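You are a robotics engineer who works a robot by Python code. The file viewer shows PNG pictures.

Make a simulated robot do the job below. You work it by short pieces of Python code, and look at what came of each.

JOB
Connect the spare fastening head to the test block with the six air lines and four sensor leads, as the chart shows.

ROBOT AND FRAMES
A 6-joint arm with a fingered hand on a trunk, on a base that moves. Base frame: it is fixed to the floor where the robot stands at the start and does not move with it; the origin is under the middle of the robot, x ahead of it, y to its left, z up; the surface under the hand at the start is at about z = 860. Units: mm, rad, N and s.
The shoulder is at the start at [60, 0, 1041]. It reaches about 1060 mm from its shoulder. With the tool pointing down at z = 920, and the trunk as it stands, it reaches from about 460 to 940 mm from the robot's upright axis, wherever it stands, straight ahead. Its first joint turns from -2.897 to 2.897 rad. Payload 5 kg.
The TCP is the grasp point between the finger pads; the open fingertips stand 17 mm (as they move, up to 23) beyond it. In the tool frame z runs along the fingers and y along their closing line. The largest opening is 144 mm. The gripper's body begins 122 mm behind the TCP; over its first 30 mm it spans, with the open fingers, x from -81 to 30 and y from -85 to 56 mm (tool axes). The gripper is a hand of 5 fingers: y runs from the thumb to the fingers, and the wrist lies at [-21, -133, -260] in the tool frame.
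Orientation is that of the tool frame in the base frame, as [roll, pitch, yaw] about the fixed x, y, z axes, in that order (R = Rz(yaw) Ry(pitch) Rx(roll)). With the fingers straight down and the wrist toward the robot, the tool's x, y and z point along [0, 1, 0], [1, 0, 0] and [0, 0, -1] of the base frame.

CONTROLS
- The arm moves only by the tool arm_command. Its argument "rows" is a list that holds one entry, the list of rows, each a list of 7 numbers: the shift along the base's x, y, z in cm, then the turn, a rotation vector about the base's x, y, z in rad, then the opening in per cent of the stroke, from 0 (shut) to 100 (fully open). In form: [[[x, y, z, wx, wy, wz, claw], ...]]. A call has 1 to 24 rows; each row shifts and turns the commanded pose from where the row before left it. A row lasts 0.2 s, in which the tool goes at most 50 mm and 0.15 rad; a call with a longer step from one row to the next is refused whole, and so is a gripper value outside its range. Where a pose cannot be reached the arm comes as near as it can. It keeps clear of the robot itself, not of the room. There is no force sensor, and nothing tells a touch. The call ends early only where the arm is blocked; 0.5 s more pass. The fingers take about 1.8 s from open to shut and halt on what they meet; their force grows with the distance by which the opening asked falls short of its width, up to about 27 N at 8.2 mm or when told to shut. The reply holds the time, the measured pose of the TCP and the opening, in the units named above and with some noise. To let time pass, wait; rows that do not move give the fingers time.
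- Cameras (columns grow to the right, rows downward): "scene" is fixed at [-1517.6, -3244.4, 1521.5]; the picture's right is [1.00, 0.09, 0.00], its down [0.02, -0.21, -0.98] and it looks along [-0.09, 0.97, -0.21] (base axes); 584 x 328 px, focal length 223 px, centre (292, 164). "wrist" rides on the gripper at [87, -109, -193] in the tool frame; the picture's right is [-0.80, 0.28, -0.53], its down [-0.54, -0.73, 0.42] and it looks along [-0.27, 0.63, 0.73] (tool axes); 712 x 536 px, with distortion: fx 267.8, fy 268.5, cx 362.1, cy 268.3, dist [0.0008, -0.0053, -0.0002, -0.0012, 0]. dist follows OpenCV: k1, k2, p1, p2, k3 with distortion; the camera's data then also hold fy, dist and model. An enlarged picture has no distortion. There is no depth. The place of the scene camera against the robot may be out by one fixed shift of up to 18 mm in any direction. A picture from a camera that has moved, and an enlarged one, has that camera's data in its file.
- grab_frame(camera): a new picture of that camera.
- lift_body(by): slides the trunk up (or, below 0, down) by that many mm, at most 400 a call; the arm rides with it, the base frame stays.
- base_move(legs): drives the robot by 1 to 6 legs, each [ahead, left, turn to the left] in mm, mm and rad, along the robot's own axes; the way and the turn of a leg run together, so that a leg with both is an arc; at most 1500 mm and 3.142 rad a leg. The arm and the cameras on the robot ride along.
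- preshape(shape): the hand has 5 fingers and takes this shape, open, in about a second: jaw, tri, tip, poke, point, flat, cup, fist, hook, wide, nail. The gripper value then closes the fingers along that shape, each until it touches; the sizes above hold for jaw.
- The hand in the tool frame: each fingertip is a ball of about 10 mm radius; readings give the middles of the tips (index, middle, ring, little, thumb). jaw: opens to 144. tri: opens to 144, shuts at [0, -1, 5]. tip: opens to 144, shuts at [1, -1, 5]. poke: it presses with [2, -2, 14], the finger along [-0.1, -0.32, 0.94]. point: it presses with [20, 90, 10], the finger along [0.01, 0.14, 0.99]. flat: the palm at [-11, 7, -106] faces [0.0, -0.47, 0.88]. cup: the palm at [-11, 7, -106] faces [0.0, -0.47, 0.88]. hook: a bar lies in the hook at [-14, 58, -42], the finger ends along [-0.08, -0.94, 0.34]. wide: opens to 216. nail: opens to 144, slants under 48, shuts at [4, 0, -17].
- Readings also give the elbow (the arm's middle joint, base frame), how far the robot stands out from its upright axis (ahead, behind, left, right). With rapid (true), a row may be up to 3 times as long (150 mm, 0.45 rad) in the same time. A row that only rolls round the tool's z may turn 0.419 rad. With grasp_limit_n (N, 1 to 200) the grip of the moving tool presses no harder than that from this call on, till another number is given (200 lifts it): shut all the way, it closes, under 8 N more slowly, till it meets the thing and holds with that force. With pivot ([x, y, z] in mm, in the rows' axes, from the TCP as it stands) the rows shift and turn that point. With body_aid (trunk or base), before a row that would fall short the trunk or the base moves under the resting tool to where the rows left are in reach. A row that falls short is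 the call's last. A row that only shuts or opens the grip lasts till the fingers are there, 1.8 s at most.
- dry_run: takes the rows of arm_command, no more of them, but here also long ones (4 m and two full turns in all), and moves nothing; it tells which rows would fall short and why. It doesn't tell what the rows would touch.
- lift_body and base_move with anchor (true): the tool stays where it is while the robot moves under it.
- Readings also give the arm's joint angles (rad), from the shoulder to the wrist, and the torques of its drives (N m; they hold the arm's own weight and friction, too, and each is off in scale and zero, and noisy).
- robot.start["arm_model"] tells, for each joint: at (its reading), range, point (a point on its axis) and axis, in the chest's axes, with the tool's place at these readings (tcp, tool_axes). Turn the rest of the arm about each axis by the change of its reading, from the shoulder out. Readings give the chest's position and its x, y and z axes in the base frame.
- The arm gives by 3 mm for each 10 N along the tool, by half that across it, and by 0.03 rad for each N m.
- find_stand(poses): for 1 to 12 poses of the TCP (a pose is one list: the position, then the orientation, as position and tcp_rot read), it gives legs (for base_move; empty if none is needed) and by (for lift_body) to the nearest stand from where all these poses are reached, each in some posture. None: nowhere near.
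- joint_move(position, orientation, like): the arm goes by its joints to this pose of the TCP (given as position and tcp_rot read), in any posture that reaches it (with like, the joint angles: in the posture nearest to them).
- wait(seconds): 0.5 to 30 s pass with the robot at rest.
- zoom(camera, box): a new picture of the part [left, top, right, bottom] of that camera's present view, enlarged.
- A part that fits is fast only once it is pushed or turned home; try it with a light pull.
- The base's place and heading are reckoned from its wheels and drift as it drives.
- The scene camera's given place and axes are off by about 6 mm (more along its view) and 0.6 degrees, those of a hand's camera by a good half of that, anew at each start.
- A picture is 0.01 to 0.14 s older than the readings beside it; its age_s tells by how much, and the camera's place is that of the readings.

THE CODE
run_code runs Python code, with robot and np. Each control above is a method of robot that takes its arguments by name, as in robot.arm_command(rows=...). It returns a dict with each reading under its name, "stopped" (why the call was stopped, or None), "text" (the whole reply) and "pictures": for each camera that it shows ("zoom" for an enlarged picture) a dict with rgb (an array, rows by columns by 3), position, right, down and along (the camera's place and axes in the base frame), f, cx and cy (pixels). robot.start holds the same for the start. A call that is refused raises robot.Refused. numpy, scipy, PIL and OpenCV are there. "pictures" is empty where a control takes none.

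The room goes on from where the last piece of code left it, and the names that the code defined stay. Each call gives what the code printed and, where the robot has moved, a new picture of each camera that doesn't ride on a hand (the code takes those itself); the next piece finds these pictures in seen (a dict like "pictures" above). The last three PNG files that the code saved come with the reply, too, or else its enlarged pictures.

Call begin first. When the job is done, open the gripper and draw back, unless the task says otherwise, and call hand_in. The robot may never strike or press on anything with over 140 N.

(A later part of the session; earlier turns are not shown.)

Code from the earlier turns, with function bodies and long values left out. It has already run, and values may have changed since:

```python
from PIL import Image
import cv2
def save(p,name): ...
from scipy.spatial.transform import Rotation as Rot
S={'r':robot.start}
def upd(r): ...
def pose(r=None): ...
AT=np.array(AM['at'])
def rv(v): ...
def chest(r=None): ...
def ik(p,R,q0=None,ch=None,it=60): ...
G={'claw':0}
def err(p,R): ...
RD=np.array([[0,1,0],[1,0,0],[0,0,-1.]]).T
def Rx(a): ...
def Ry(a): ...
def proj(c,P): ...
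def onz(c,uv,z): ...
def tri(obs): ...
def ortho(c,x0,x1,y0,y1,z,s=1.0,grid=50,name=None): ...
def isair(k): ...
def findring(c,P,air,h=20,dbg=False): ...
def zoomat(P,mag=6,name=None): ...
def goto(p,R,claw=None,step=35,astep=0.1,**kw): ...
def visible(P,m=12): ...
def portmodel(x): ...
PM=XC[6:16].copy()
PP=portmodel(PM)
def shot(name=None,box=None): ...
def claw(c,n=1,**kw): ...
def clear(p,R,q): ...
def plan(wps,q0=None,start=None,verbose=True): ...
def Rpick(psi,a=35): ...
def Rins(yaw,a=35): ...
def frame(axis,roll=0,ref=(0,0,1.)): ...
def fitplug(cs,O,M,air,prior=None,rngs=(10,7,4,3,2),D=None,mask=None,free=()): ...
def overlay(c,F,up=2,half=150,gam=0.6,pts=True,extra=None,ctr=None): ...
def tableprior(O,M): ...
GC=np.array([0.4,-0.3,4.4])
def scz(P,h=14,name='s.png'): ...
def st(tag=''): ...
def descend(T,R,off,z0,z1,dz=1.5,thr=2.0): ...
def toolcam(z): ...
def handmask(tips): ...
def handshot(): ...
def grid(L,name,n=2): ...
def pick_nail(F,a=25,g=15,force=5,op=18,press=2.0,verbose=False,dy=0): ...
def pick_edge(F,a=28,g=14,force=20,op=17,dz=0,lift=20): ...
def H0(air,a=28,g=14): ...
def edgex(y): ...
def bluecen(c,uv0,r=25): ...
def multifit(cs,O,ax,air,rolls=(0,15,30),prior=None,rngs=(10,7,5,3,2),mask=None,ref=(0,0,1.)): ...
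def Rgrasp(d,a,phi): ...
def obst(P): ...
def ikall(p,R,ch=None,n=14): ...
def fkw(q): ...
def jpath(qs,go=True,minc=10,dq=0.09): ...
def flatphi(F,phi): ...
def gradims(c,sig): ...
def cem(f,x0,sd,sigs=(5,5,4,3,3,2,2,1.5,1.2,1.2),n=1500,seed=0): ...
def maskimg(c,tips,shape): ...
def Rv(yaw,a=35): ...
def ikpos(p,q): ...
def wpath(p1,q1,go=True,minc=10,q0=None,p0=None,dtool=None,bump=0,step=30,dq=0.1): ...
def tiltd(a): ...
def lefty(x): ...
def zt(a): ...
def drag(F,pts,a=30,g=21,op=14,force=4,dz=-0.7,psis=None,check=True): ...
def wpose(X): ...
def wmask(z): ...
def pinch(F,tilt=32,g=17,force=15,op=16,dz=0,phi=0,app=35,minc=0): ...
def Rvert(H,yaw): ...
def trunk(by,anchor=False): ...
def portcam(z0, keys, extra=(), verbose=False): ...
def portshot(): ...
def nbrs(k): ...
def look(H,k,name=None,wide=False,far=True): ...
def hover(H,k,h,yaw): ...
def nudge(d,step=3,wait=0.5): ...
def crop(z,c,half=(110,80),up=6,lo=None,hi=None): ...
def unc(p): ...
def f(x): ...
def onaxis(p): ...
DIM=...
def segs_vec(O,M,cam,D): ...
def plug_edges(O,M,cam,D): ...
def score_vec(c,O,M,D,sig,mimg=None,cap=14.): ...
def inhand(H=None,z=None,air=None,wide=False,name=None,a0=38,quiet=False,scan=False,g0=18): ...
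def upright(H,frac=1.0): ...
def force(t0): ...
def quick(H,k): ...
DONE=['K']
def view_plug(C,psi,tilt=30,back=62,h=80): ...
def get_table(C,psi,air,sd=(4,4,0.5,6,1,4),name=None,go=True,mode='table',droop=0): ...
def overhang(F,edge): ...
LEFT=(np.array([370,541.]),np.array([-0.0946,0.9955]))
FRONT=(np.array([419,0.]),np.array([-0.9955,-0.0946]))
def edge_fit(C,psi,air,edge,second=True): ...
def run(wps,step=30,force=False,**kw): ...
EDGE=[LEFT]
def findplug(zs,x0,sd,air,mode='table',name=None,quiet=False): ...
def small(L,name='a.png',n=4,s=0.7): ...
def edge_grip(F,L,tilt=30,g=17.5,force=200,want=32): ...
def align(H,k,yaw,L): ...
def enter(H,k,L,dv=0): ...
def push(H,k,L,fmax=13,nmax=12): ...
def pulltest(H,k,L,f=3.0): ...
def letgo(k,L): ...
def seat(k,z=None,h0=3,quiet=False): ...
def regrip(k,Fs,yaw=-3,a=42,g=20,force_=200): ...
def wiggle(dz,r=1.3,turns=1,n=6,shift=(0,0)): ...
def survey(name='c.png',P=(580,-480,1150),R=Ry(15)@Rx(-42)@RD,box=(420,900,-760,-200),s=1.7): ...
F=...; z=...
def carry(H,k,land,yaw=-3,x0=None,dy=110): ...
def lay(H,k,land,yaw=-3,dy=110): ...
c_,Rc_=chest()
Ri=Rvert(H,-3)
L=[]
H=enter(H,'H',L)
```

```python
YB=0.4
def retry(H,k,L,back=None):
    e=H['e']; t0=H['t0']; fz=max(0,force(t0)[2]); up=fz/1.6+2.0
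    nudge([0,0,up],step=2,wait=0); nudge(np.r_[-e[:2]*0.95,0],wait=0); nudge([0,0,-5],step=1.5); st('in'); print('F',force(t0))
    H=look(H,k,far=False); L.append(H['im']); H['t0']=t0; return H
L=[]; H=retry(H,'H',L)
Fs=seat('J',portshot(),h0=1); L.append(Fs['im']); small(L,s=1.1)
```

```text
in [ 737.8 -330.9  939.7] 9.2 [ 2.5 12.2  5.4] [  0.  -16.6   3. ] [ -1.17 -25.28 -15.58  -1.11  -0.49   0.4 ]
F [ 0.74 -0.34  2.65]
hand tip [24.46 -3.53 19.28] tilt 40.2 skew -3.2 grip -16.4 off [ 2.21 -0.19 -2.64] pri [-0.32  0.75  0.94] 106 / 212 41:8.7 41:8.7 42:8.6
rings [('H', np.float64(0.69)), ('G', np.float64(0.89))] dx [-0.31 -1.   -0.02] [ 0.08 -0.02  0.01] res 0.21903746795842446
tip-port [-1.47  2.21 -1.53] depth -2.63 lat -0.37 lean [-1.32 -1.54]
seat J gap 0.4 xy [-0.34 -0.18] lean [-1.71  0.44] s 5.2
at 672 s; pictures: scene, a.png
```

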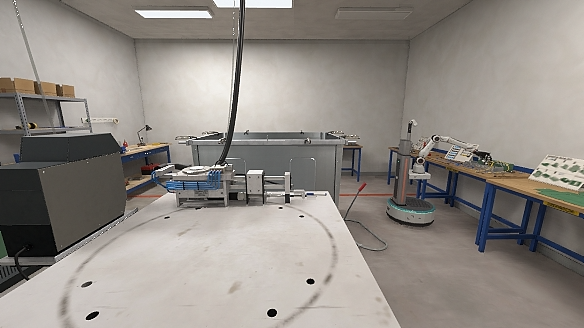

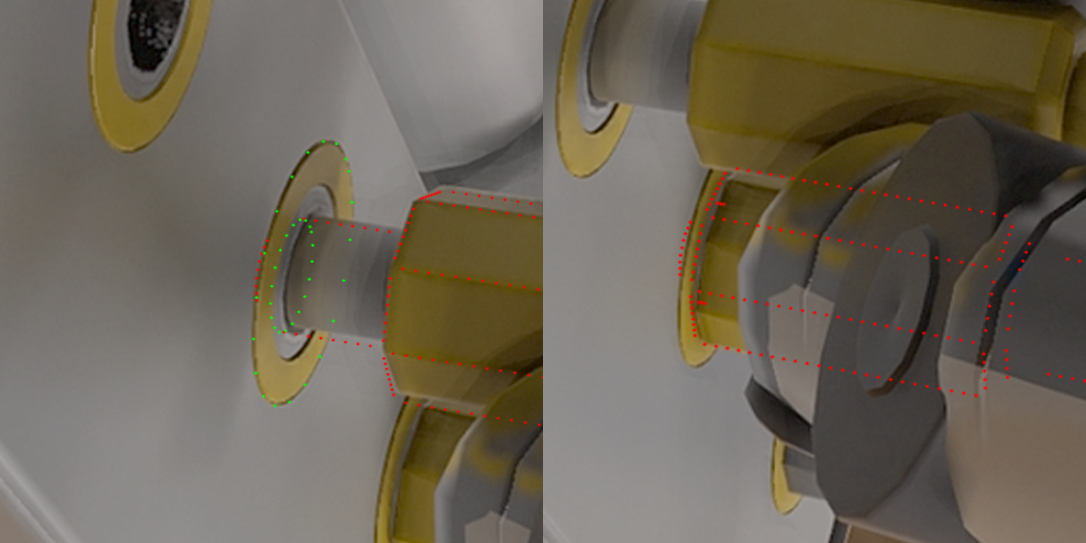

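```python
def push(H,k,L,fmax=15,nmax=9,h0=None):
    t0=H['t0']; h=DIM[H['air']]['Lp']+H['e'][2] if h0 is None else h0; l=H['l'][:2]
    sh=(H['d'][:2]@l)*l*22; fz=force(t0)[2]
    for i in range(nmax):
        dz=3.5 if fz<9 else (2 if fz<fmax else 0)
        wiggle(dz,r=1.1 if i else 0.6,shift=sh); f_=force(t0); fz=f_[2]; Fs=seat(k,portshot(),h0=max(0,h-1.5),quiet=True); h=Fs['h']
        top=np.radians([Fs['x'][4],-Fs['x'][3]])*22; sh=np.clip(-(top@l)*0.7,-1.5,1.5)*l if h>0.8 else np.zeros(2)
        print('gap %.1f lean'%h,Fs['x'][3:5],'s %.1f'%Fs['s'],'F',f_,'z %.1f'%pose()[0][2],'tips',S['r']['fingertips'][0],S['r']['fingertips'][4])
        if h<0.6 and fz>11: break
    L.append(Fs['im']); return Fs
L=[]; Fs=push(H,'H',L); small(L,s=1.0)
```

```text
gap 6.4 lean [-0.88  0.52] s 6.7 F [ 3.41 -1.11  3.61] z 937.4 tips [1.2, 13.2, 6.0] [0.2, -15.3, 3.1]
gap 4.7 lean [2.37 1.33] s 6.3 F [ 2.43 -0.73  7.01] z 936.1 tips [1.2, 13.2, 6.0] [0.2, -15.3, 3.1]
gap 4.6 lean [-3.09  0.37] s 7.1 F [ 3.91 -1.08  9.87] z 933.9 tips [1.2, 13.2, 6.0] [-1.0, -15.2, 2.1]
gap -0.3 lean [ 2.62 -2.24] s 5.8 F [ 4.59 -0.76  7.56] z 930.7 tips [1.2, 13.2, 6.0] [-0.1, -14.3, 2.6]
gap 0.4 lean [-2.27 -2.4 ] s 6.2 F [ 4.37 -3.04 13.2 ] z 930.3 tips [1.7, 13.1, 5.5] [-0.1, -14.3, 2.6]
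at 682 s; pictures: scene, a.png
```

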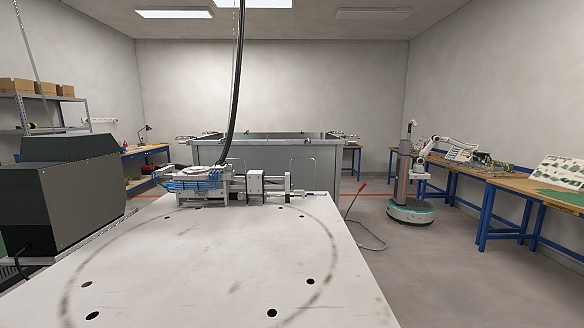

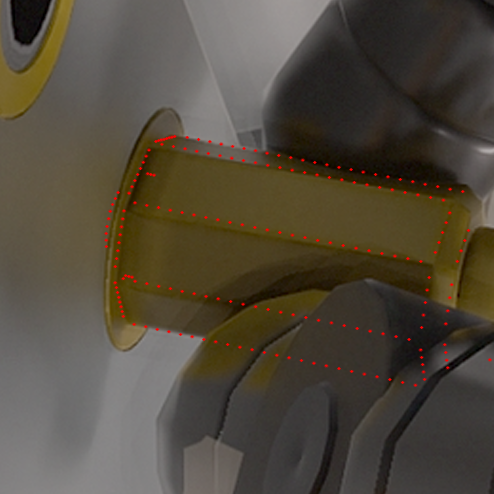

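```python
L=[]; pulltest(H,'H',L,f=2); letgo('H',L)
L=[]
for k in 'HJK': Fs=seat(k,h0=0); L.append(Fs['im'])
run([(PP['J']+[-55,60,55],Rins(35,25))]); upd(robot.wait(seconds=0.5))
z=zoomat(PP['J']+[0,0,12],6); Image.fromarray((255*(z['rgb']/255.)**0.6).astype(np.uint8)).save('b.png')
for k in 'HJK': Fs=seat(k,h0=0)
small(L)
```

```text
pull 933.1:1.9 933.4:0.1 933.0:-1.7 933.2:-2.9
seat H gap 0.3 xy [-0.13 -0.21] lean [-1.67 -2.1 ] s 12.2
seat J gap 0.3 xy [-0.05  0.12] lean [2.83 0.13] s 7.2
seat K gap 0.0 xy [1.18 0.04] lean [2.41 0.23] s 5.1
wp [ 685.53 -314.33  965.28] q [ 0.47  0.05  0.    2.07 -2.86  0.33  2.44] err 341.0 jump 0.96 |j6| 0.11 lim 0.00 (51.0, 'head', 'idxmid')
Traceback (most recent call last):
  File "code77", line 5, in <module>
    run([(PP['J']+[-55,60,55],Rins(35,25))]); upd(robot.wait(seconds=0.5))
    ~~~^^^^^^^^^^^^^^^^^^^^^^^^^^^^^^^^^^^^^
  File "code63", line 22, in run
    if not ok and not force: plan(wps); raise RuntimeError('plan not ok')
                                        ^^^^^^^^^^^^^^^^^^^^^^^^^^^^^^^^^
RuntimeError: plan not ok
at 692 s; pictures: scene, 920_zoom.png, 921_zoom.png, 922_zoom.png
```

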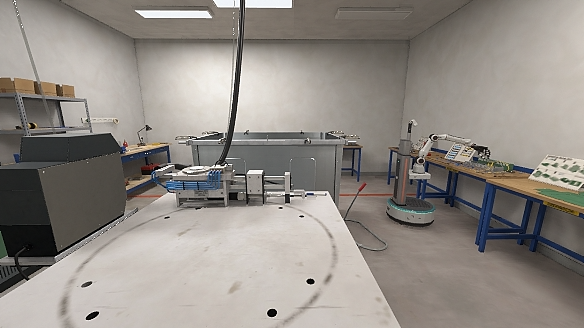

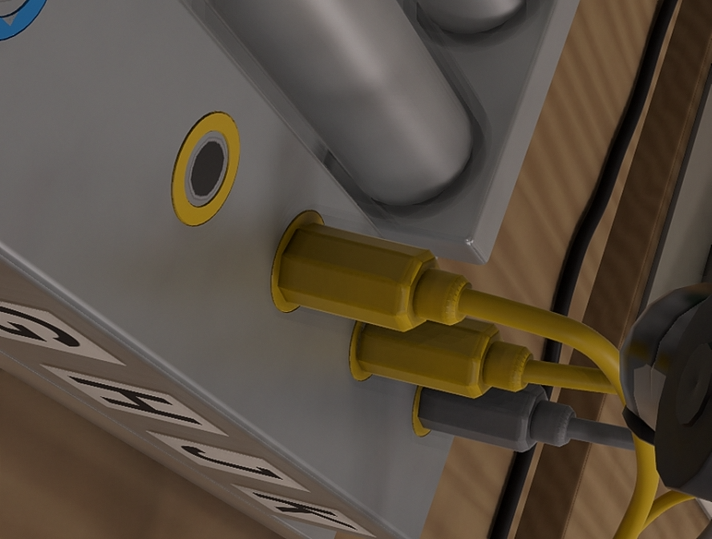

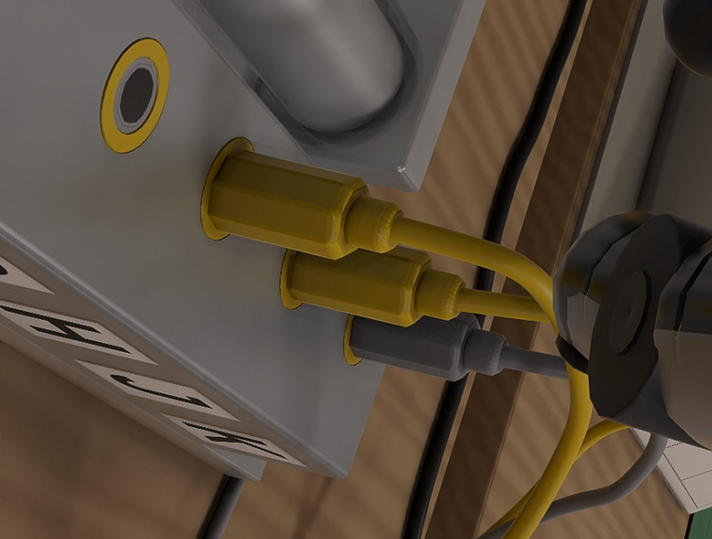

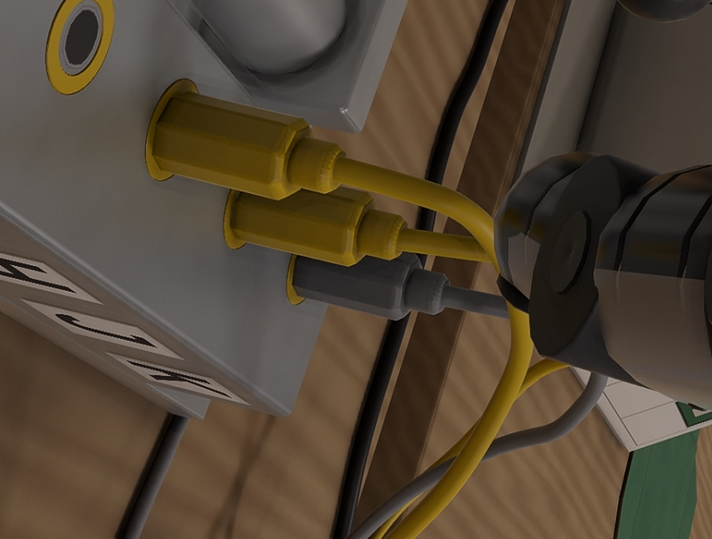

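```python
def reloc(keys,views=None):
    global PM,PP,LEFT,FRONT
    obs=[]
    for vw in (views or [None]):
        if vw is not None: run([vw]); upd(robot.wait(seconds=0.5))
        for k in keys:
            if k in DONE or not visible(PP[k]): continue
            z=zoomat(PP[k],5); o=findring(z,PP[k],isair(k),h=28)
            if o is not None and o[2]>55 and o[3]>0.7: obs.append((k,o[0],np.linalg.norm(o[0]-z['position'])))
    A=np.array([PP[k][:2] for k,_,_ in obs]); B=np.array([q[:2] for _,q,_ in obs]); ca,cb=A.mean(0),B.mean(0)
    a,b=A-ca,B-cb; th=np.arctan2((a[:,0]*b[:,1]-a[:,1]*b[:,0]).sum(),(a*b).sum()); Q=np.array([[np.cos(th),-np.sin(th)],[np.sin(th),np.cos(th)]])
    tf=lambda p:Q@(p-ca)+cb
    print('reloc',[k for k,_,_ in obs],'shift',cb-ca,'rot %.2f'%np.degrees(th),'res %.2f'%np.abs((Q@a.T).T-b).max())
    PM=PM.copy(); PM[0:2]=tf(PM[0:2]); PM[4:6]=tf(PM[4:6]); PM[3]+=th; PM[7]+=th; PP=portmodel(PM)
    LEFT=(tf(LEFT[0]),Q@LEFT[1]); FRONT=(tf(FRONT[0]),Q@FRONT[1])
def lefty(x): P0,n=LEFT; return P0[1]-(x-P0[0])*n[0]/n[1]
def edgex(y): P0,n=FRONT; return P0[0]-(y-P0[1])*n[1]/n[0]
def base_to(x,y):
    bx,by,h=S['r']['robot x, y, heading']; d=np.array([x-bx,y-by]); a=d@[np.cos(h),np.sin(h)]; l=d@[-np.sin(h),np.cos(h)]
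    r=upd(robot.base_move(legs=[[float(a),float(l),0.0]])); G['cmd']=None
    print('base',r['robot x, y, heading'],r['stopped'],pose()[0])
run([([660,-200,1130],Rx(-25)@RD),([600,-120,1120],Rx(-10)@RD)])
base_to(60,-250)
reloc(['A','C','E','F','G','1','3','5','7','10'],[([680,-380,1100],Ry(10)@Rx(-10)@RD),([760,-420,1110],Rx(-15)@RD)])
run([([560,-420,1100],Ry(10)@Rx(-20)@RD)]); upd(robot.wait(seconds=0.5)); d=shot(); ortho(d,400,800,-620,-50,867,1.8,name='c.png');
```

```text
base [62.8, -250.4, -0.004] None [ 660.  -373.3 1119.6]
reloc ['C', 'E', 'F', 'G', '3', '5', '7', '10', 'F', 'G', '3', '5', '7', '10'] shift [-0.5  -1.13] rot -0.10 res 1.56
at 703 s; pictures: scene, c.png
```

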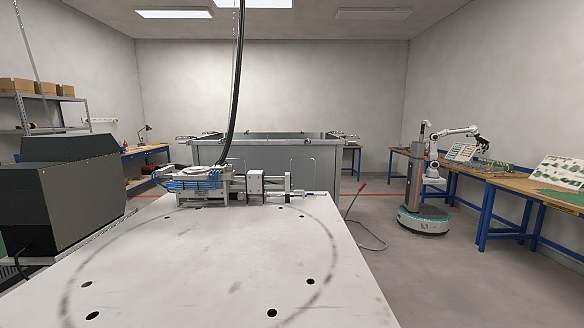

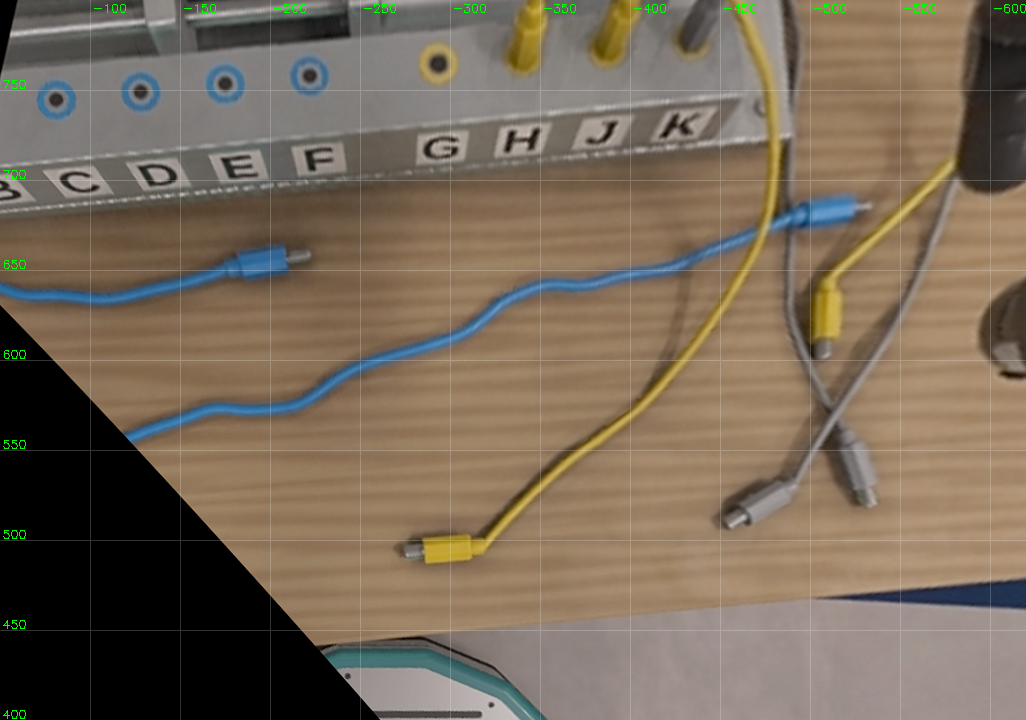

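```python
EDGE[0]=FRONT
F=get_table([496,-299],93,False); L=[F['im']]
if F['s']>10:
    z=drag(F,[[495,-308],[480,-312],[edgex(-315)-8,-315]],g=21,op=14,psis=[135,175,183])
    F=get_table([edgex(-315)-13,-316],183,False,(3,3,2,8,7,14),mode='edge',droop=6); L.append(F['im'])
small(L,s=1)
```

```text
plug C [ 493.9  -299.43  866.92] psi 95.1 droop -0.2 roll -2 s 17.5 oh 0.0 183 / 221
down [ 495.  -307.7  878.6] 19.2 [ 0.1 20.8  6.1] [  0.3 -21.8   4.6] [ -1.68 -11.44 -14.12   1.99   1.08   0.13]
shut [ 495.  -309.2  879.8] 3.3 [ 2.5 11.9  6. ] [  0.1 -14.4   4.3] [ -0.98 -10.99 -14.04   1.71   1.08   0.07]
drag [ 498.5 -308.4  880.2] 3.3 [2.5 8.  5.7] [  3.3 -12.    4. ] [ -1.73 -15.77 -11.69   1.25   1.03  -0.22]
drag [ 485.  -310.7  881.4] 2.6 [1.9 9.3 6.6] [  0.3 -12.5   4.5] [ -0.88 -18.33 -10.13   0.07   0.95  -0.12]
drag [ 443.1 -314.2  878.7] 2.6 [1.5 8.8 4.9] [  0.8 -12.4   4.2] [ -1.09 -17.38 -11.09   0.89   1.13  -0.18]
plug C [ 433.13 -316.68  867.09] psi 183.4 droop -9.3 roll 21 s 3.7 oh 29.0 59 / 190
at 723 s; pictures: scene, a.png
```

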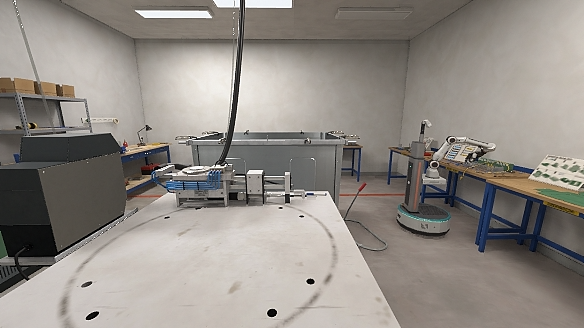

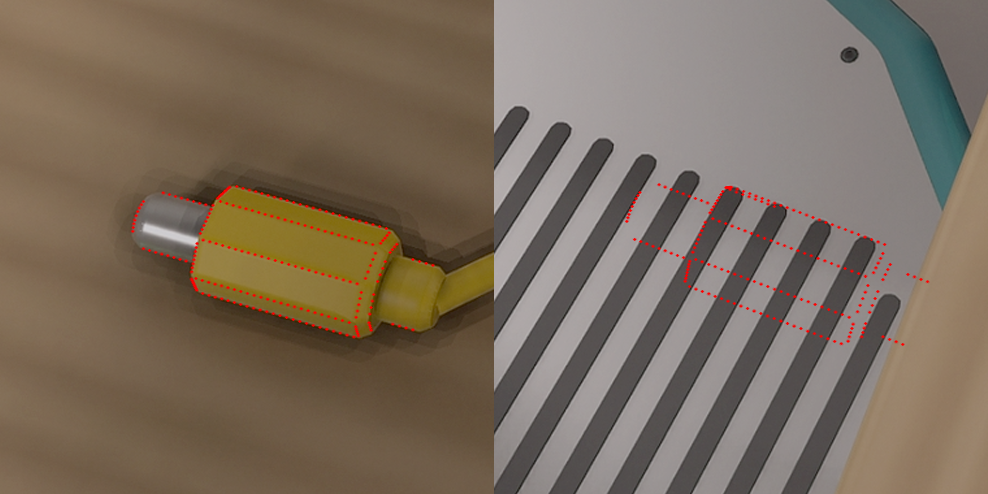

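```python
d=shot('a.png'); save(z,'b.png'); scz([540,-350,890],14,'s.png');
```

```text
at 726 s; pictures: a.png, b.png, s.png
```

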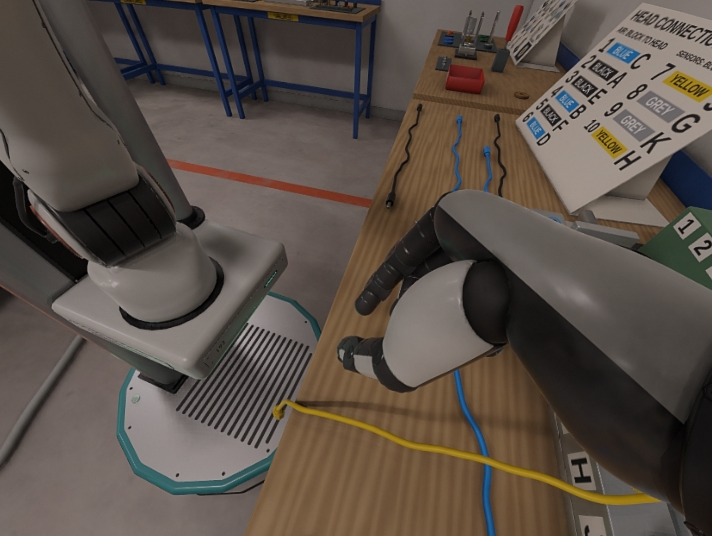

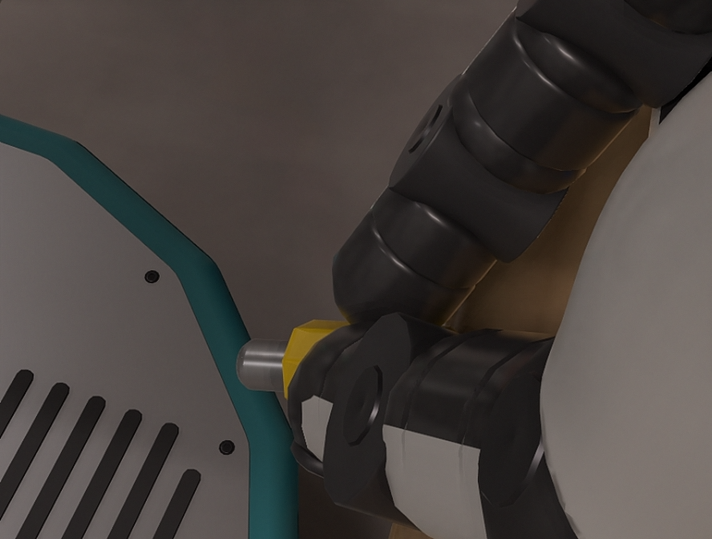

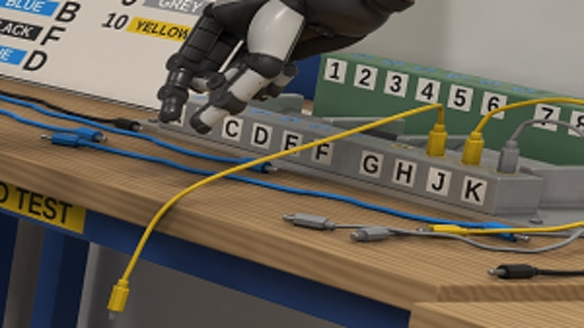

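```python
d1=d
run([([420,-400,930],Rpick(150,10))]); upd(robot.wait(seconds=1)); d2=shot('a.png')
for zz in [730,760,790]: P=onz(d1,(279,412),zz); print(P,proj(d2,P))
```

```text
[ 406.81 -362.35  730.  ] [297.99 348.29]
[ 415.04 -365.94  760.  ] [308.26 344.22]
[ 423.27 -369.53  790.  ] [319.75 339.67]
at 729 s; pictures: scene, a.png
```

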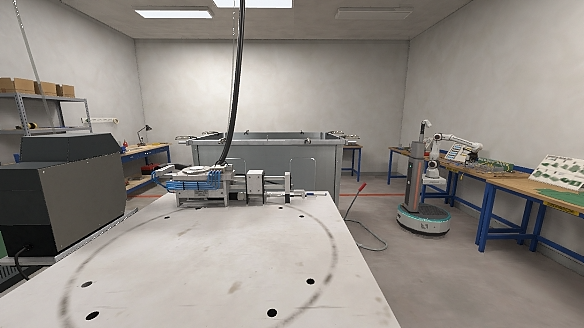

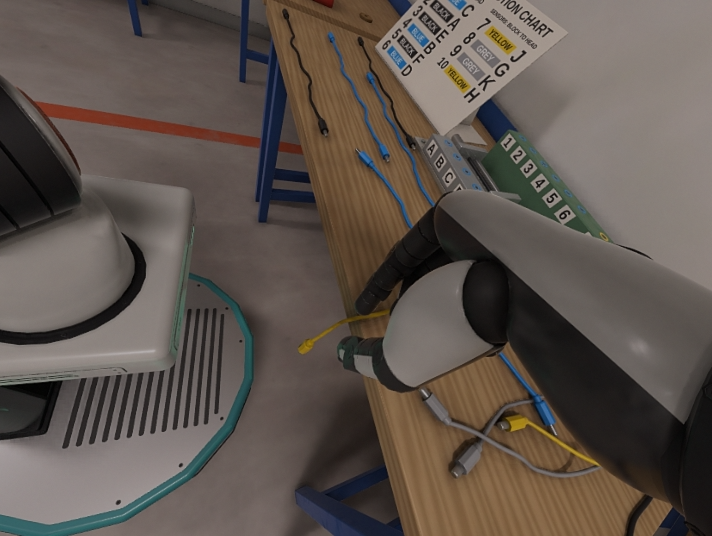

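```python
Pg,e=tri([(d1,(279,412)),(d2,(305,346))]); print(Pg,e); print('platform',tri([(d1,(283,245)),(d2,(190,190))]),tri([(d1,(205,345)),(d2,(172,360))]))
c_,Rc_=chest(); print(c_)
for dc in [(0,0,0),(0,0,-150),(-150,0,-100),(0,200,-100),(0,-150,-100)]:
    print(dc)
    for yaw in (0,25,50,75,100,125,150):
        R=Rins(yaw,38); s=[q for q in ikall(Pg,R,ch=(c_+dc,Rc_),n=8) if q[5]>0]
        print('  ',yaw,*s,clear(Pg,R,AT)[0] if dc==(0,0,0) else '')
```

```text
[ 412.5  -365.09  750.36] [0.3173565340667811, 0.31735653406686415]
platform (array([240.35, -66.85, 724.22]), [0.7498556970526328, 0.7498556970526422]) (array([ 247.69, -339.07,  724.85]), [21.937983847688763, 21.937983847688727])
[  63.2 -250.4  912.7]
(0, 0, 0)
   0 (-19.0, 'table', 'palm')
   25 (3.0, 'table', 'ringPIP')
   50 (14.0, 'table', 'ringPIP')
   75 (30.0, 'table', 'ringPIP')
   100 (41.0, 'table', 'litPIP')
   125 [1.01 0.26 0.   2.28 0.06 1.84 1.83] (47.0, 'table', 'thIP')
   150 [ 0.84  0.41  0.    2.05 -0.27  2.06  1.62] (20.0, 'table', 'flange')
(0, 0, -150)
   0 
   25 
   50 
   75 
   100 [ 1.15 -0.29  0.    2.42  0.17  2.06  2.15] 
   125 [ 1.01 -0.03  0.    2.18 -0.19  2.33  1.79] 
   150 [ 0.84  0.16  0.    1.96 -0.63  2.63  1.38] 
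(-150, 0, -100)
   0 [-0.25 -0.16  0.    2.45 -1.73  1.01  0.71] 
   25 
   50 
   75 [ 0.72 -0.23  0.    2.51  1.04  1.16  2.71] 
   100 [0.79 0.04 0.   2.24 0.59 1.62 2.4 ] 
   125 [0.75 0.29 0.   1.92 0.17 2.02 2.09] 
   150 [ 0.65  0.5   0.    1.61 -0.32  2.45  1.68] 
(0, 200, -100)
   0 
   25 
   50 [ 1.38 -0.21  0.    2.5   0.85  1.36  2.59] 
   75 [1.39 0.06 0.   2.21 0.43 1.76 2.28] 
   100 [1.32 0.3  0.   1.91 0.01 2.14 1.96] 
   125 [ 1.2   0.49  0.    1.62 -0.49  2.55  1.51] 
   150 
(0, -150, -100)
   0 [-0.97 -0.28  0.    2.56 -1.55  1.66  0.65] 
   25 
   50 
   75 
   100 
   125 [ 0.72 -0.28  0.    2.55  0.23  1.93  2.11] 
   150 [ 0.57 -0.02  0.    2.31 -0.08  2.14  1.83]
at 729 s; pictures: none, as the robot has not moved
```

```python
zt0=zoomat(Pg,6)
def wind_to(P,R,qseed,via_z=1030):
    qg,e=ik(P,R,qseed); assert e<0.5,(qg,e)
    q=np.array(S['r']['joint angles'])
    qu,_=ik(np.r_[P[:2]+[20,-40],via_z],R,qg)
    q1=qu.copy(); q1[4:6]=[0.0,1.9]; q1,_=ikpos(np.r_[P[:2]+[60,-60],via_z+30],q1); q1a=q1.copy(); q1a[6]=q[6]
    q3,_=ik(P+[-20,0,120],R,qg)
    p0,R0_=pose(); goto(p0+[0,0,max(0,1000-p0[2])],R0_)
    jpath([q1a,q1,q3,qg]); goto(P,R); upd(robot.wait(seconds=0.5))
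def hang_views(Pg,yaw,air,zs,ax0=(0,0,-1.),a=38):
    R=Rins(yaw,a); pre=Pg-55*R[:,2]-30*R[:,0]
    if S['r']['joint angles'][6]<0: wind_to(pre,R,[1.0,0.26,0,2.2,0.06,1.84,1.83])
    else: run([(pre,R)])
    zs=list(zs)+[zoomat(Pg,6)]
    R2=Rins(yaw+22,a+5); run([(Pg-50*R2[:,2]-30*R2[:,0],R2)]); upd(robot.wait(seconds=0.5)); zs.append(zoomat(Pg,6))
    return zs
zs=hang_views(Pg,118,False,[zt0])
small([ (255*(z['rgb'][:,86:625]/255.)**0.6).astype(np.uint8) for z in zs],s=0.9)
```

```text
jpath 75 (53.0, 'table', 'thIP')
[ 1.02 -0.43  0.    2.03 -0.02  1.94 -2.52] [ 1.12  0.08  0.    2.33 -0.01  1.99  1.84] False
["out of reach, approached as far as the arm can: row 1 (row 1: the arm would meet the robot's body; short by 12.0 mm and 0.087 rad)"]
wp [ 402.14 -377.43  806.4 ] q [ 0.84  0.1   0.    2.11 -0.27  2.24 -3.  ] err 455.6 jump 0.10 |j6| 1.95 lim 0.00 (25.0, 'table', 'thIP')
Traceback (most recent call last):
  File "code83", line 18, in <module>
    zs=hang_views(Pg,118,False,[zt0])
  File "code83", line 16, in hang_views
    R2=Rins(yaw+22,a+5); run([(Pg-50*R2[:,2]-30*R2[:,0],R2)]); upd(robot.wait(seconds=0.5)); zs.append(zoomat(Pg,6))
                         ~~~^^^^^^^^^^^^^^^^^^^^^^^^^^^^^^^^^
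  File "code63", line 22, in run
    if not ok and not force: plan(wps); raise RuntimeError('plan not ok')
                                        ^^^^^^^^^^^^^^^^^^^^^^^^^^^^^^^^^
RuntimeError: plan not ok
at 734 s; pictures: scene, 974_zoom.png, 979_zoom.png
```

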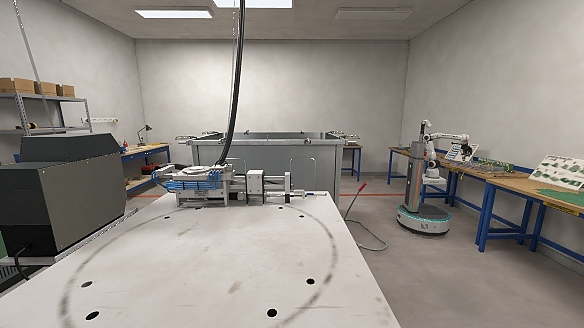

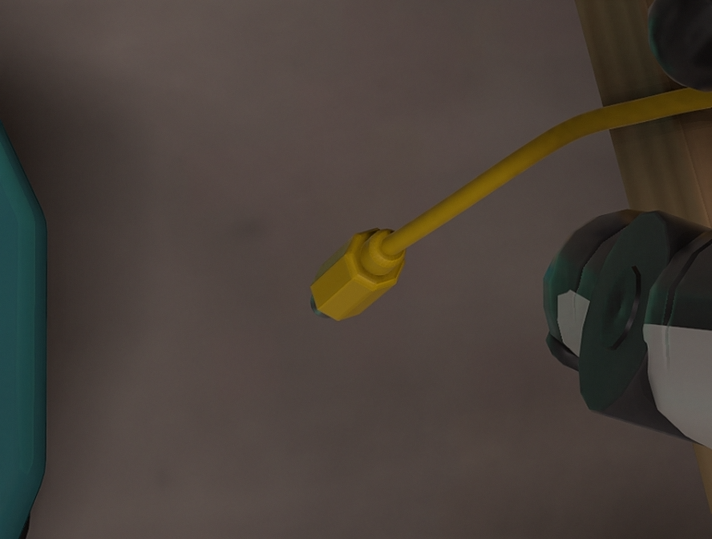

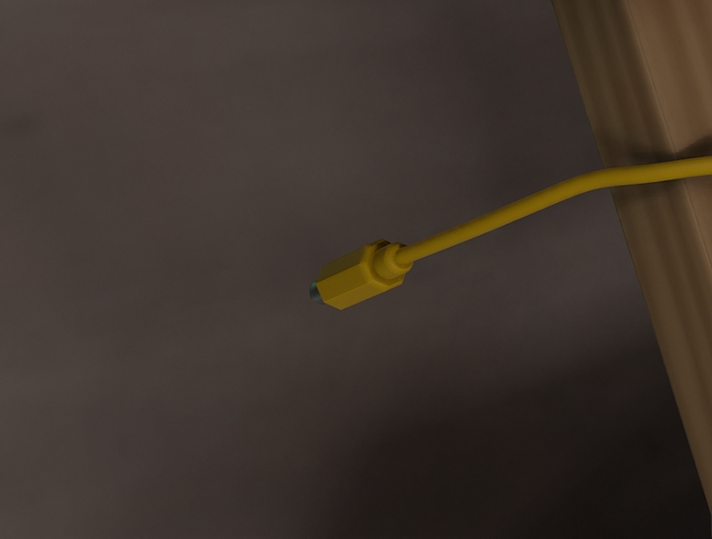

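```python
_jp=jpath
def jpath(qs,go=True,minc=10,dq=0.09):
    o=_jp(qs,go,minc,dq)
    if go and (G['cmd'] is None or np.abs(np.array(S['r']['joint angles'])-qs[-1]).max()>0.12): print(S['r']['text']); raise RuntimeError('jpath')
    return o
def wind_to(P,R,qseed):
    qg,e=ik(P,R,qseed); assert e<0.5,(qg,e)
    q=np.array(S['r']['joint angles']); dz=(chest()[0][2]-910)
    q1=np.array([qg[0],-0.05+dz/700,0,1.55,0,1.9,qg[6]]); q1a=q1.copy(); q1a[6]=q[6]
    q3,_=ik(P+[-10,-20,110],R,qg); print(fkw(q1a)[0],fkw(q1)[0],q3,qg)
    p0,R0_=pose()
    if p0[2]<990: goto(p0+[30,0,1000-p0[2]],R0_)
    jpath([q1a,q1,q3,qg]); goto(P,R); upd(robot.wait(seconds=0.5))
print(pose()[0],S['r']['joint angles'])
zs=hang_views(Pg,125,False,[zt0])
small([ (255*(z['rgb'][:,86:625]/255.)**0.6).astype(np.uint8) for z in zs],s=0.9)
```

```text
[ 371.3 -426.6 1007.7] [1.016, -0.431, 0.0, 2.033, -0.026, 1.941, -2.534]
[ 440.94 -584.57 1068.  ] [ 517.67 -600.7  1113.86] [ 1.12 -0.01  0.    2.1  -0.39  2.51  1.62] [ 1.07  0.14  0.    2.25 -0.1   2.05  1.77]
jpath 73 (47.0, 'table', 'thIP')
[ 1.07  0.14  0.    2.25 -0.1   2.06  1.77] [ 1.07  0.14  0.    2.25 -0.1   2.05  1.77] True
at 753 s; pictures: scene, a.png
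```

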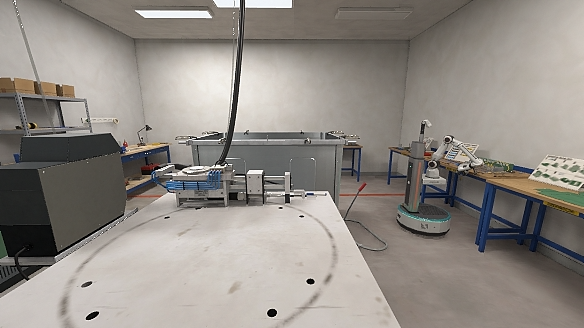

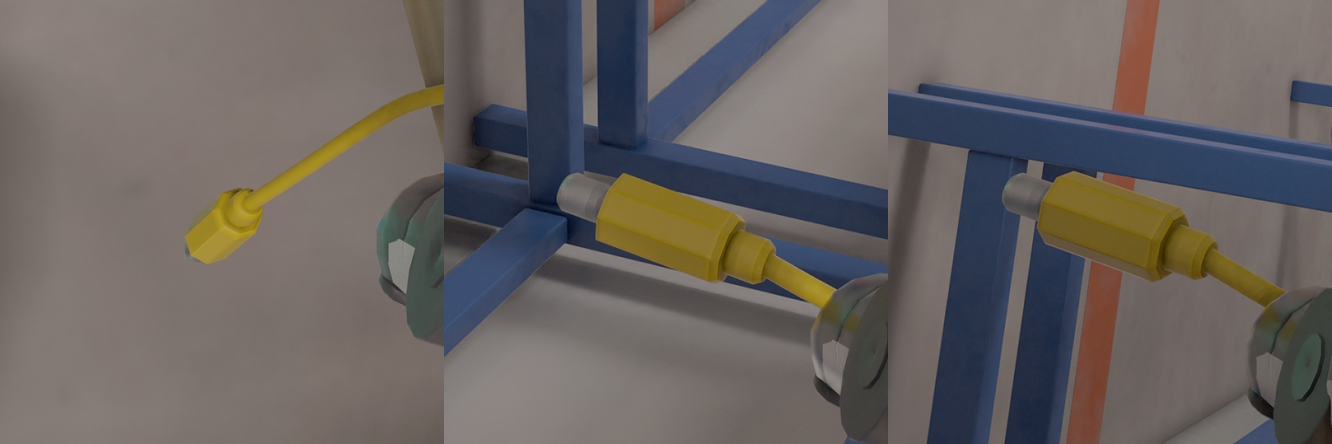

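```python
def findfree(z,C0,d0,air,sdp=3.0,sda=9,sdd=6):
    D=DIM[air]; m=wmask(z); M0=frame(d0,0,[0.3,0.9,0.2]); v=C0-z['position']; v/=np.linalg.norm(v); B=frame(v,0,d0)
    def pm(X):
        X=np.atleast_2d(X); M=(Rot.from_matrix(M0)*Rot.from_euler('xyz',X[:,3:6]*[1,1,0],degrees=True)*Rot.from_euler('z',X[:,5:6],degrees=True)).as_matrix()
        return C0+X[:,:3]@B.T+14*M[:,:,2],M
    def f(X,sg): O,M=pm(X); return score_vec(z,O,M,D,sg,m)
    x,s=cem(f,np.zeros(6),[sdp,sdp,sdd,sda,sda,14],sigs=(7,6,5,4,3,3,2,2,1.5,1.2,1.2),n=1000); O,M=pm(x)
    F=fitplug([z],O[0],M[0],air,None,rngs=(2,1.5),mask=lambda c_,uv,W: cv2.remap(m,uv[:,0:1].astype(np.float32),uv[:,1:2].astype(np.float32),cv2.INTER_NEAREST)[:,0])
    F['C']=F['O']-14*F['M'][:,2]; F['s']=s; F['z']=z; F['im']=overlay(z,F,1.3,190)
    for k in [k for k in z if isinstance(k,tuple)]: del z[k]
    return F
def findhang(zs,C0,d0,air,L,**kw):
    Fs=[]
    for z in zs[::-1]:
        f_=findfree(z,C0,d0,air,**kw); print('view',f_['C'],f_['M'][:,2],'s %.1f'%f_['s']); L.append(f_['im'])
        if f_['s']>7:
            Fs.append(f_)
            if len(Fs)==1: d0=f_['M'][:,2]
    C,e=tri([(f_['z'],proj(f_['z'],f_['C'])) for f_ in Fs]); d=np.mean([f_['M'][:,2] for f_ in Fs],0); d/=np.linalg.norm(d)
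    print('hang C',C,np.array(e),'d',d); return dict(C=C,O=C+14*d,M=frame(d,0,Fs[0]['M'][:,1]),air=air)
def hang_grip(F,yaw,L,a=42,g=18.5):
    d=F['M'][:,2]; R0_=Rins(yaw,a); w=np.cross([0,0,-1.],d); R=rv(w/np.linalg.norm(w)*np.arcsin(np.linalg.norm(w)))@R0_
    y=F['M'].T@R[:,1]; an=(np.degrees(np.arctan2(y[1],y[0]))+22.5)%45-22.5; R=rv(d*np.radians(-np.clip(an,-10,10)))@R
    T=F['O']-g*d-R@GC; back=np.cross(R[:,1],d); back*=-np.sign(back@R[:,2])
    claw(22,grasp_limit_n=200); run([(T+back*45,R),(T+back*22,R)],step=15); upd(robot.wait(seconds=0.5))
    off=G['cmd'][0]-(T+back*22)-0.6*err(T+back*22,R)[:3]; ok,q=plan([(T,R)]); assert ok
    goto(T+off,R,step=6); upd(robot.wait(seconds=0.5)); claw(0,n=2); st('shut')
    H=inhand(air=F['air'],a0=a,g0=g); L.append(H['im']); return H
L=[]; F=findhang(zs,Pg,np.array([-0.1,0,-1.]),False,L)
H=hang_grip(F,130,L); small(L)
```

```text
view [ 414.82 -359.17  749.71] [-0.15 -0.07 -0.99] s 15.1
view [ 414.28 -364.35  752.23] [-0.15 -0.03 -0.99] s 17.7
view [ 414.6  -365.03  748.42] [-0.13 -0.01 -0.99] s 10.1
hang C [ 413.69 -366.09  753.  ] [0.49 0.33 0.27] d [-0.14 -0.04 -0.99]
wp [ 412.67 -367.9   761.04] q [ 0.83  0.32  0.    2.09 -0.22  2.02  1.94] err 0.0 jump 0.06 |j6| 2.02 lim 0.48 (19.0, 'table', 'thbase')
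shut [ 412.9 -367.9  762.8] 9.4 [ 0.9 15.2  6.5] [ -1.2 -13.2   2.8] [ -1.21 -17.81  -8.64   0.73   2.34   0.32]
hand tip [22.54 -1.87 22.43] tilt 43.1 skew -7.0 grip -17.8 off [ 1.74  0.25 -1.81] pri [ 0.41 -0.22 -1.7 ] 116 / 221 43:11.1 43:11.0 43:11.0
at 760 s; pictures: scene, a.png
```

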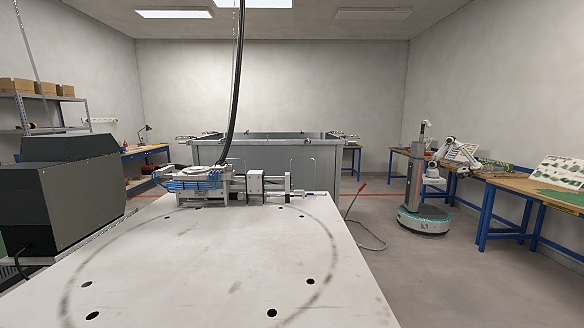

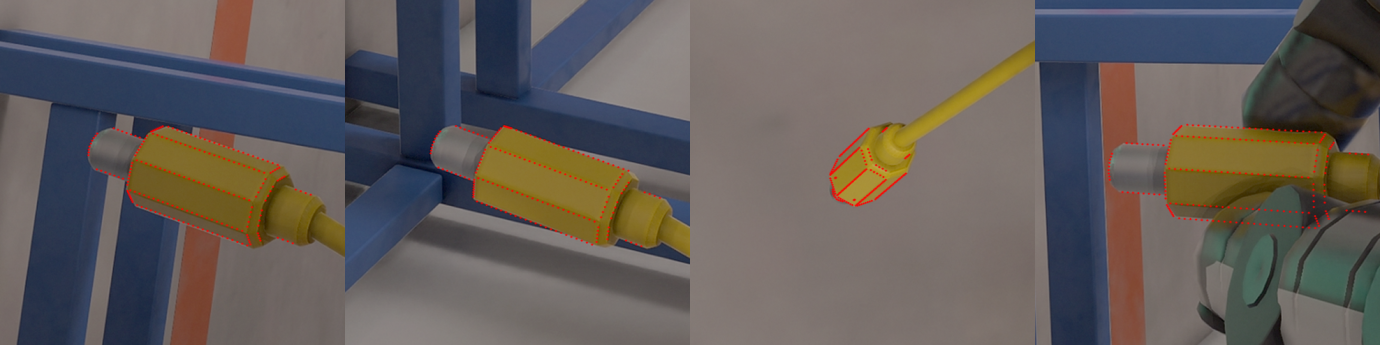

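```python
def to_block(H,k,hk,yaw=0):
    p,R=G['cmd']; Ri=Rvert(H,yaw); Ph=PP[hk]
    run([(p+[-5,0,60],R),(np.r_[p[0]+5,p[1],905],R)],step=15)
    C=np.array([Ph[0]-30,Ph[1]+110,1190.]); qt,e=ik(C,Rvert(H,10),[0,0.1,0,1.4,-1.2,0.9,0]); assert e<0.5 and qt[5]>0,(qt,e)
    wpath(C,qt,dtool=H['M'][:,2],bump=50,step=18,dq=0.07); goto(C,Rvert(H,10))
    P=PP[k]; run([([Ph[0]+90,max(Ph[1]+70,P[1]),1170],Ri),(P+[-15,10,130],Ri),(P+[0,0,65],Ri)],step=15); upd(robot.wait(seconds=0.5))
to_block(H,'10','H'); scz([800,-400,980],16,'s.png'); shot('b.png'); L=[]
H=align(H,'10',0,L); small(L,s=1.0)
```

```text
wpath 29 err 0.0 (68.0, 'table', 'thIP') [ 0.58 -0.25 -0.78] [ 0.84  0.1  -0.54] [ 0.72  0.47 -0.52] [ 0.41  0.59 -0.7 ] [ 0.13  0.36 -0.92]
hand tip [24.81 -0.43 21.78] tilt 40.9 skew -2.9 grip -17.4 off [ 1.68  0.35 -1.91] pri [ 0.58 -0.37 -0.32] 126 / 221 42:10.5 42:10.3 40:10.3
hand tip [25.25 -0.96 20.7 ] tilt 41.0 skew -3.2 grip -17.1 off [ 2.44 -0.05 -2.81] pri [-0.08 -0.49 -0.71] 138 / 221 40:11.9 40:11.8 40:11.7
rings [('10', np.float64(0.88)), ('9', np.float64(0.96))] dx [-0.   -0.14 -0.02] [ 0.   -0.    0.01] res 0.1047961189748491
tip-port [ 1.94  3.19 15.74] depth -1.85 lat 3.24 lean [-0.12 -0.58]
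hand tip [24.47  0.49 22.39] tilt 43.9 skew -0.8 grip -17.1 off [ 1.98  0.21 -2.05] pri [ 0.35 -0.04 -1.04] 131 / 219 44:9.6 44:9.5 43:9.5
rings [('10', np.float64(0.72)), ('9', np.float64(0.85)), ('7', np.float64(1.0)), ('8', np.float64(0.99))] dx [0.7  0.1  0.13] [-0.06  0.    0.05] res 0.40427087372925635
tip-port [ 2.01 -2.37  3.11] depth 3.06 lat 0.58 lean [ 2.21 -3.55]
hand tip [24.42  0.66 22.28] tilt 44.2 skew -0.0 grip -16.9 off [ 2.12 -0.03 -2.18] pri [-0.05  0.28 -0.92] 107 / 219 45:8.8 45:8.8 45:8.7
rings [('10', np.float64(0.67)), ('9', np.float64(0.83))] dx [-0.96  0.09 -0.1 ] [ 0.   -0.08  0.  ] res 0.1861765706610597
tip-port [-0.34  0.8   4.27] depth -0.86 lat 0.10 lean [ 3.   -3.76]
at 787 s; pictures: scene, s.png, b.png, a.png
```

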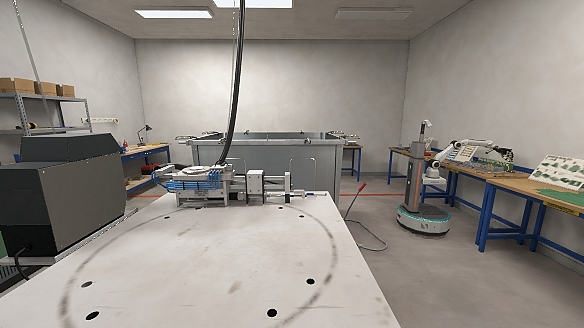

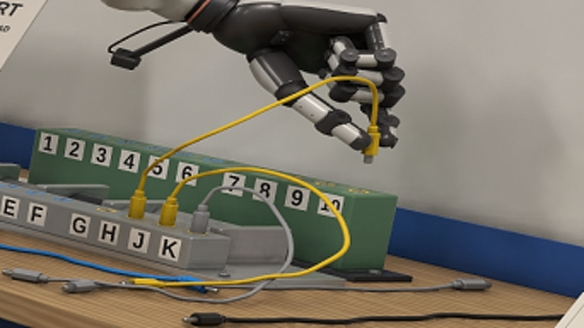

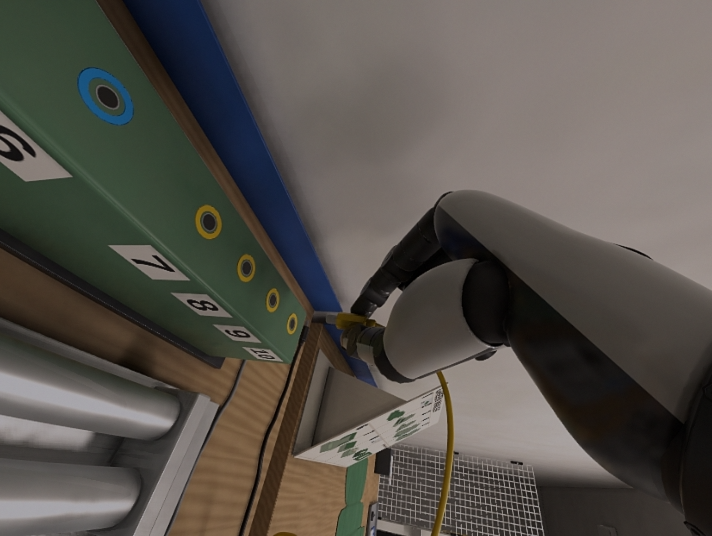

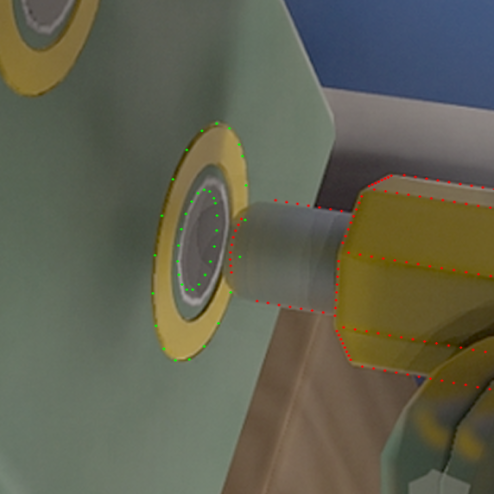

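```python
def insert(H,k,L,rel=True):
    H=enter(H,k,L)
    for it in range(4):
        if H['e'][2]<-1.1: break
        fz=force(H['t0'])[2]
        if fz<2.5: t0=H['t0']; nudge([0,0,-1.5],step=1.5); H=look(H,k,far=False); H['t0']=t0; L.append(H['im']); continue
        H=retry(H,k,L)
    else: print('NOT ENTERED'); return H,False
    Fs=push(H,k,L)
    if Fs['h']>0.8: print('NOT HOME'); return H,False
    if rel:
        pulltest(H,k,[],f=2); letgo(k,[]); Fs=seat(k,h0=0); L.append(Fs['im'])
    return H,Fs['h']<0.9
L=[]; H,ok=insert(H,'10',L); print(ok); small(L)
```

```text
free [ 926.1 -398.7  996.7] 8.5 [ 1.9 14.6  6.1] [  2.5 -14.    3.7] [ -1.42 -32.41 -17.38  -2.18  -1.66   0.37]
in [ 926.5 -398.8  990.2] 8.5 [ 1.9 14.6  6.1] [  1.4 -14.6   4.3] [ -1.47 -30.22 -16.1   -1.63  -1.36   0.44]
F [-0.8   0.08  2.66]
hand tip [24.36  0.12 22.15] tilt 43.6 skew -1.5 grip -17.0 off [ 2.34  0.44 -2.44] pri [ 0.73 -0.02 -1.12] 119 / 219 44:8.4 44:8.4 44:8.3
rings [('10', np.float64(0.6)), ('9', np.float64(0.75))] dx [0.29 0.52 0.04] [-0.03  0.04 -0.02] res 0.28622659716966387
tip-port [-0.12  0.28 -2.1 ] depth -0.30 lat 0.04 lean [ 1.76 -3.2 ]
gap 6.3 lean [-3.28 -1.97] s 6.8 F [0.36 0.06 5.31] z 986.6 tips [1.9, 14.6, 6.1] [1.4, -14.6, 4.3]
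gap 4.6 lean [ 1.1  -0.47] s 7.0 F [-0.43 -0.07  8.36] z 986.9 tips [1.9, 14.6, 6.1] [1.4, -14.6, 4.3]
gap 1.4 lean [-2.45 -0.24] s 6.5 F [ 1.88 -0.91  7.56] z 982.9 tips [1.9, 14.6, 6.1] [1.4, -14.6, 4.3]
gap -0.3 lean [ 3.27 -2.91] s 5.3 F [ 0.49 -0.93 10.51] z 981.3 tips [1.9, 14.4, 5.1] [1.4, -14.6, 4.3]
gap -0.5 lean [ 3.88 -2.8 ] s 4.9 F [ 3.88 -1.72 12.02] z 981.1 tips [1.9, 14.4, 5.1] [1.4, -14.6, 4.3]
pull 981.9:2.6 982.0:1.7 982.6:-1.4 982.8:-4.8
seat 10 gap 0.4 xy [-0.22 -0.08] lean [-0.76 -2.53] s 11.9
True
at 810 s; pictures: scene, a.png
```

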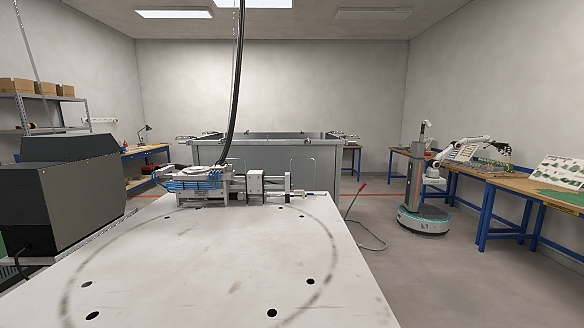

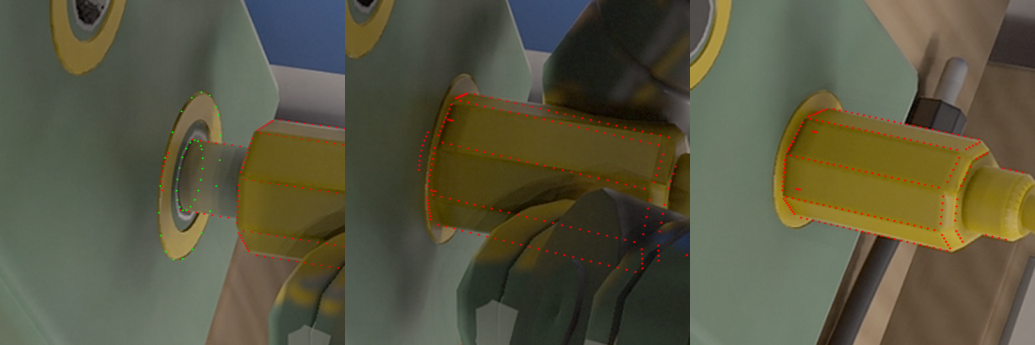

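```python
run([([820,-300,1180],Rx(-30)@RD)]); d=survey(P=(600,-500,1150),box=(420,950,-720,-250)); scz([720,-450,930],18,'s.png');
```

```text
at 815 s; pictures: scene, c.png, s.png
```

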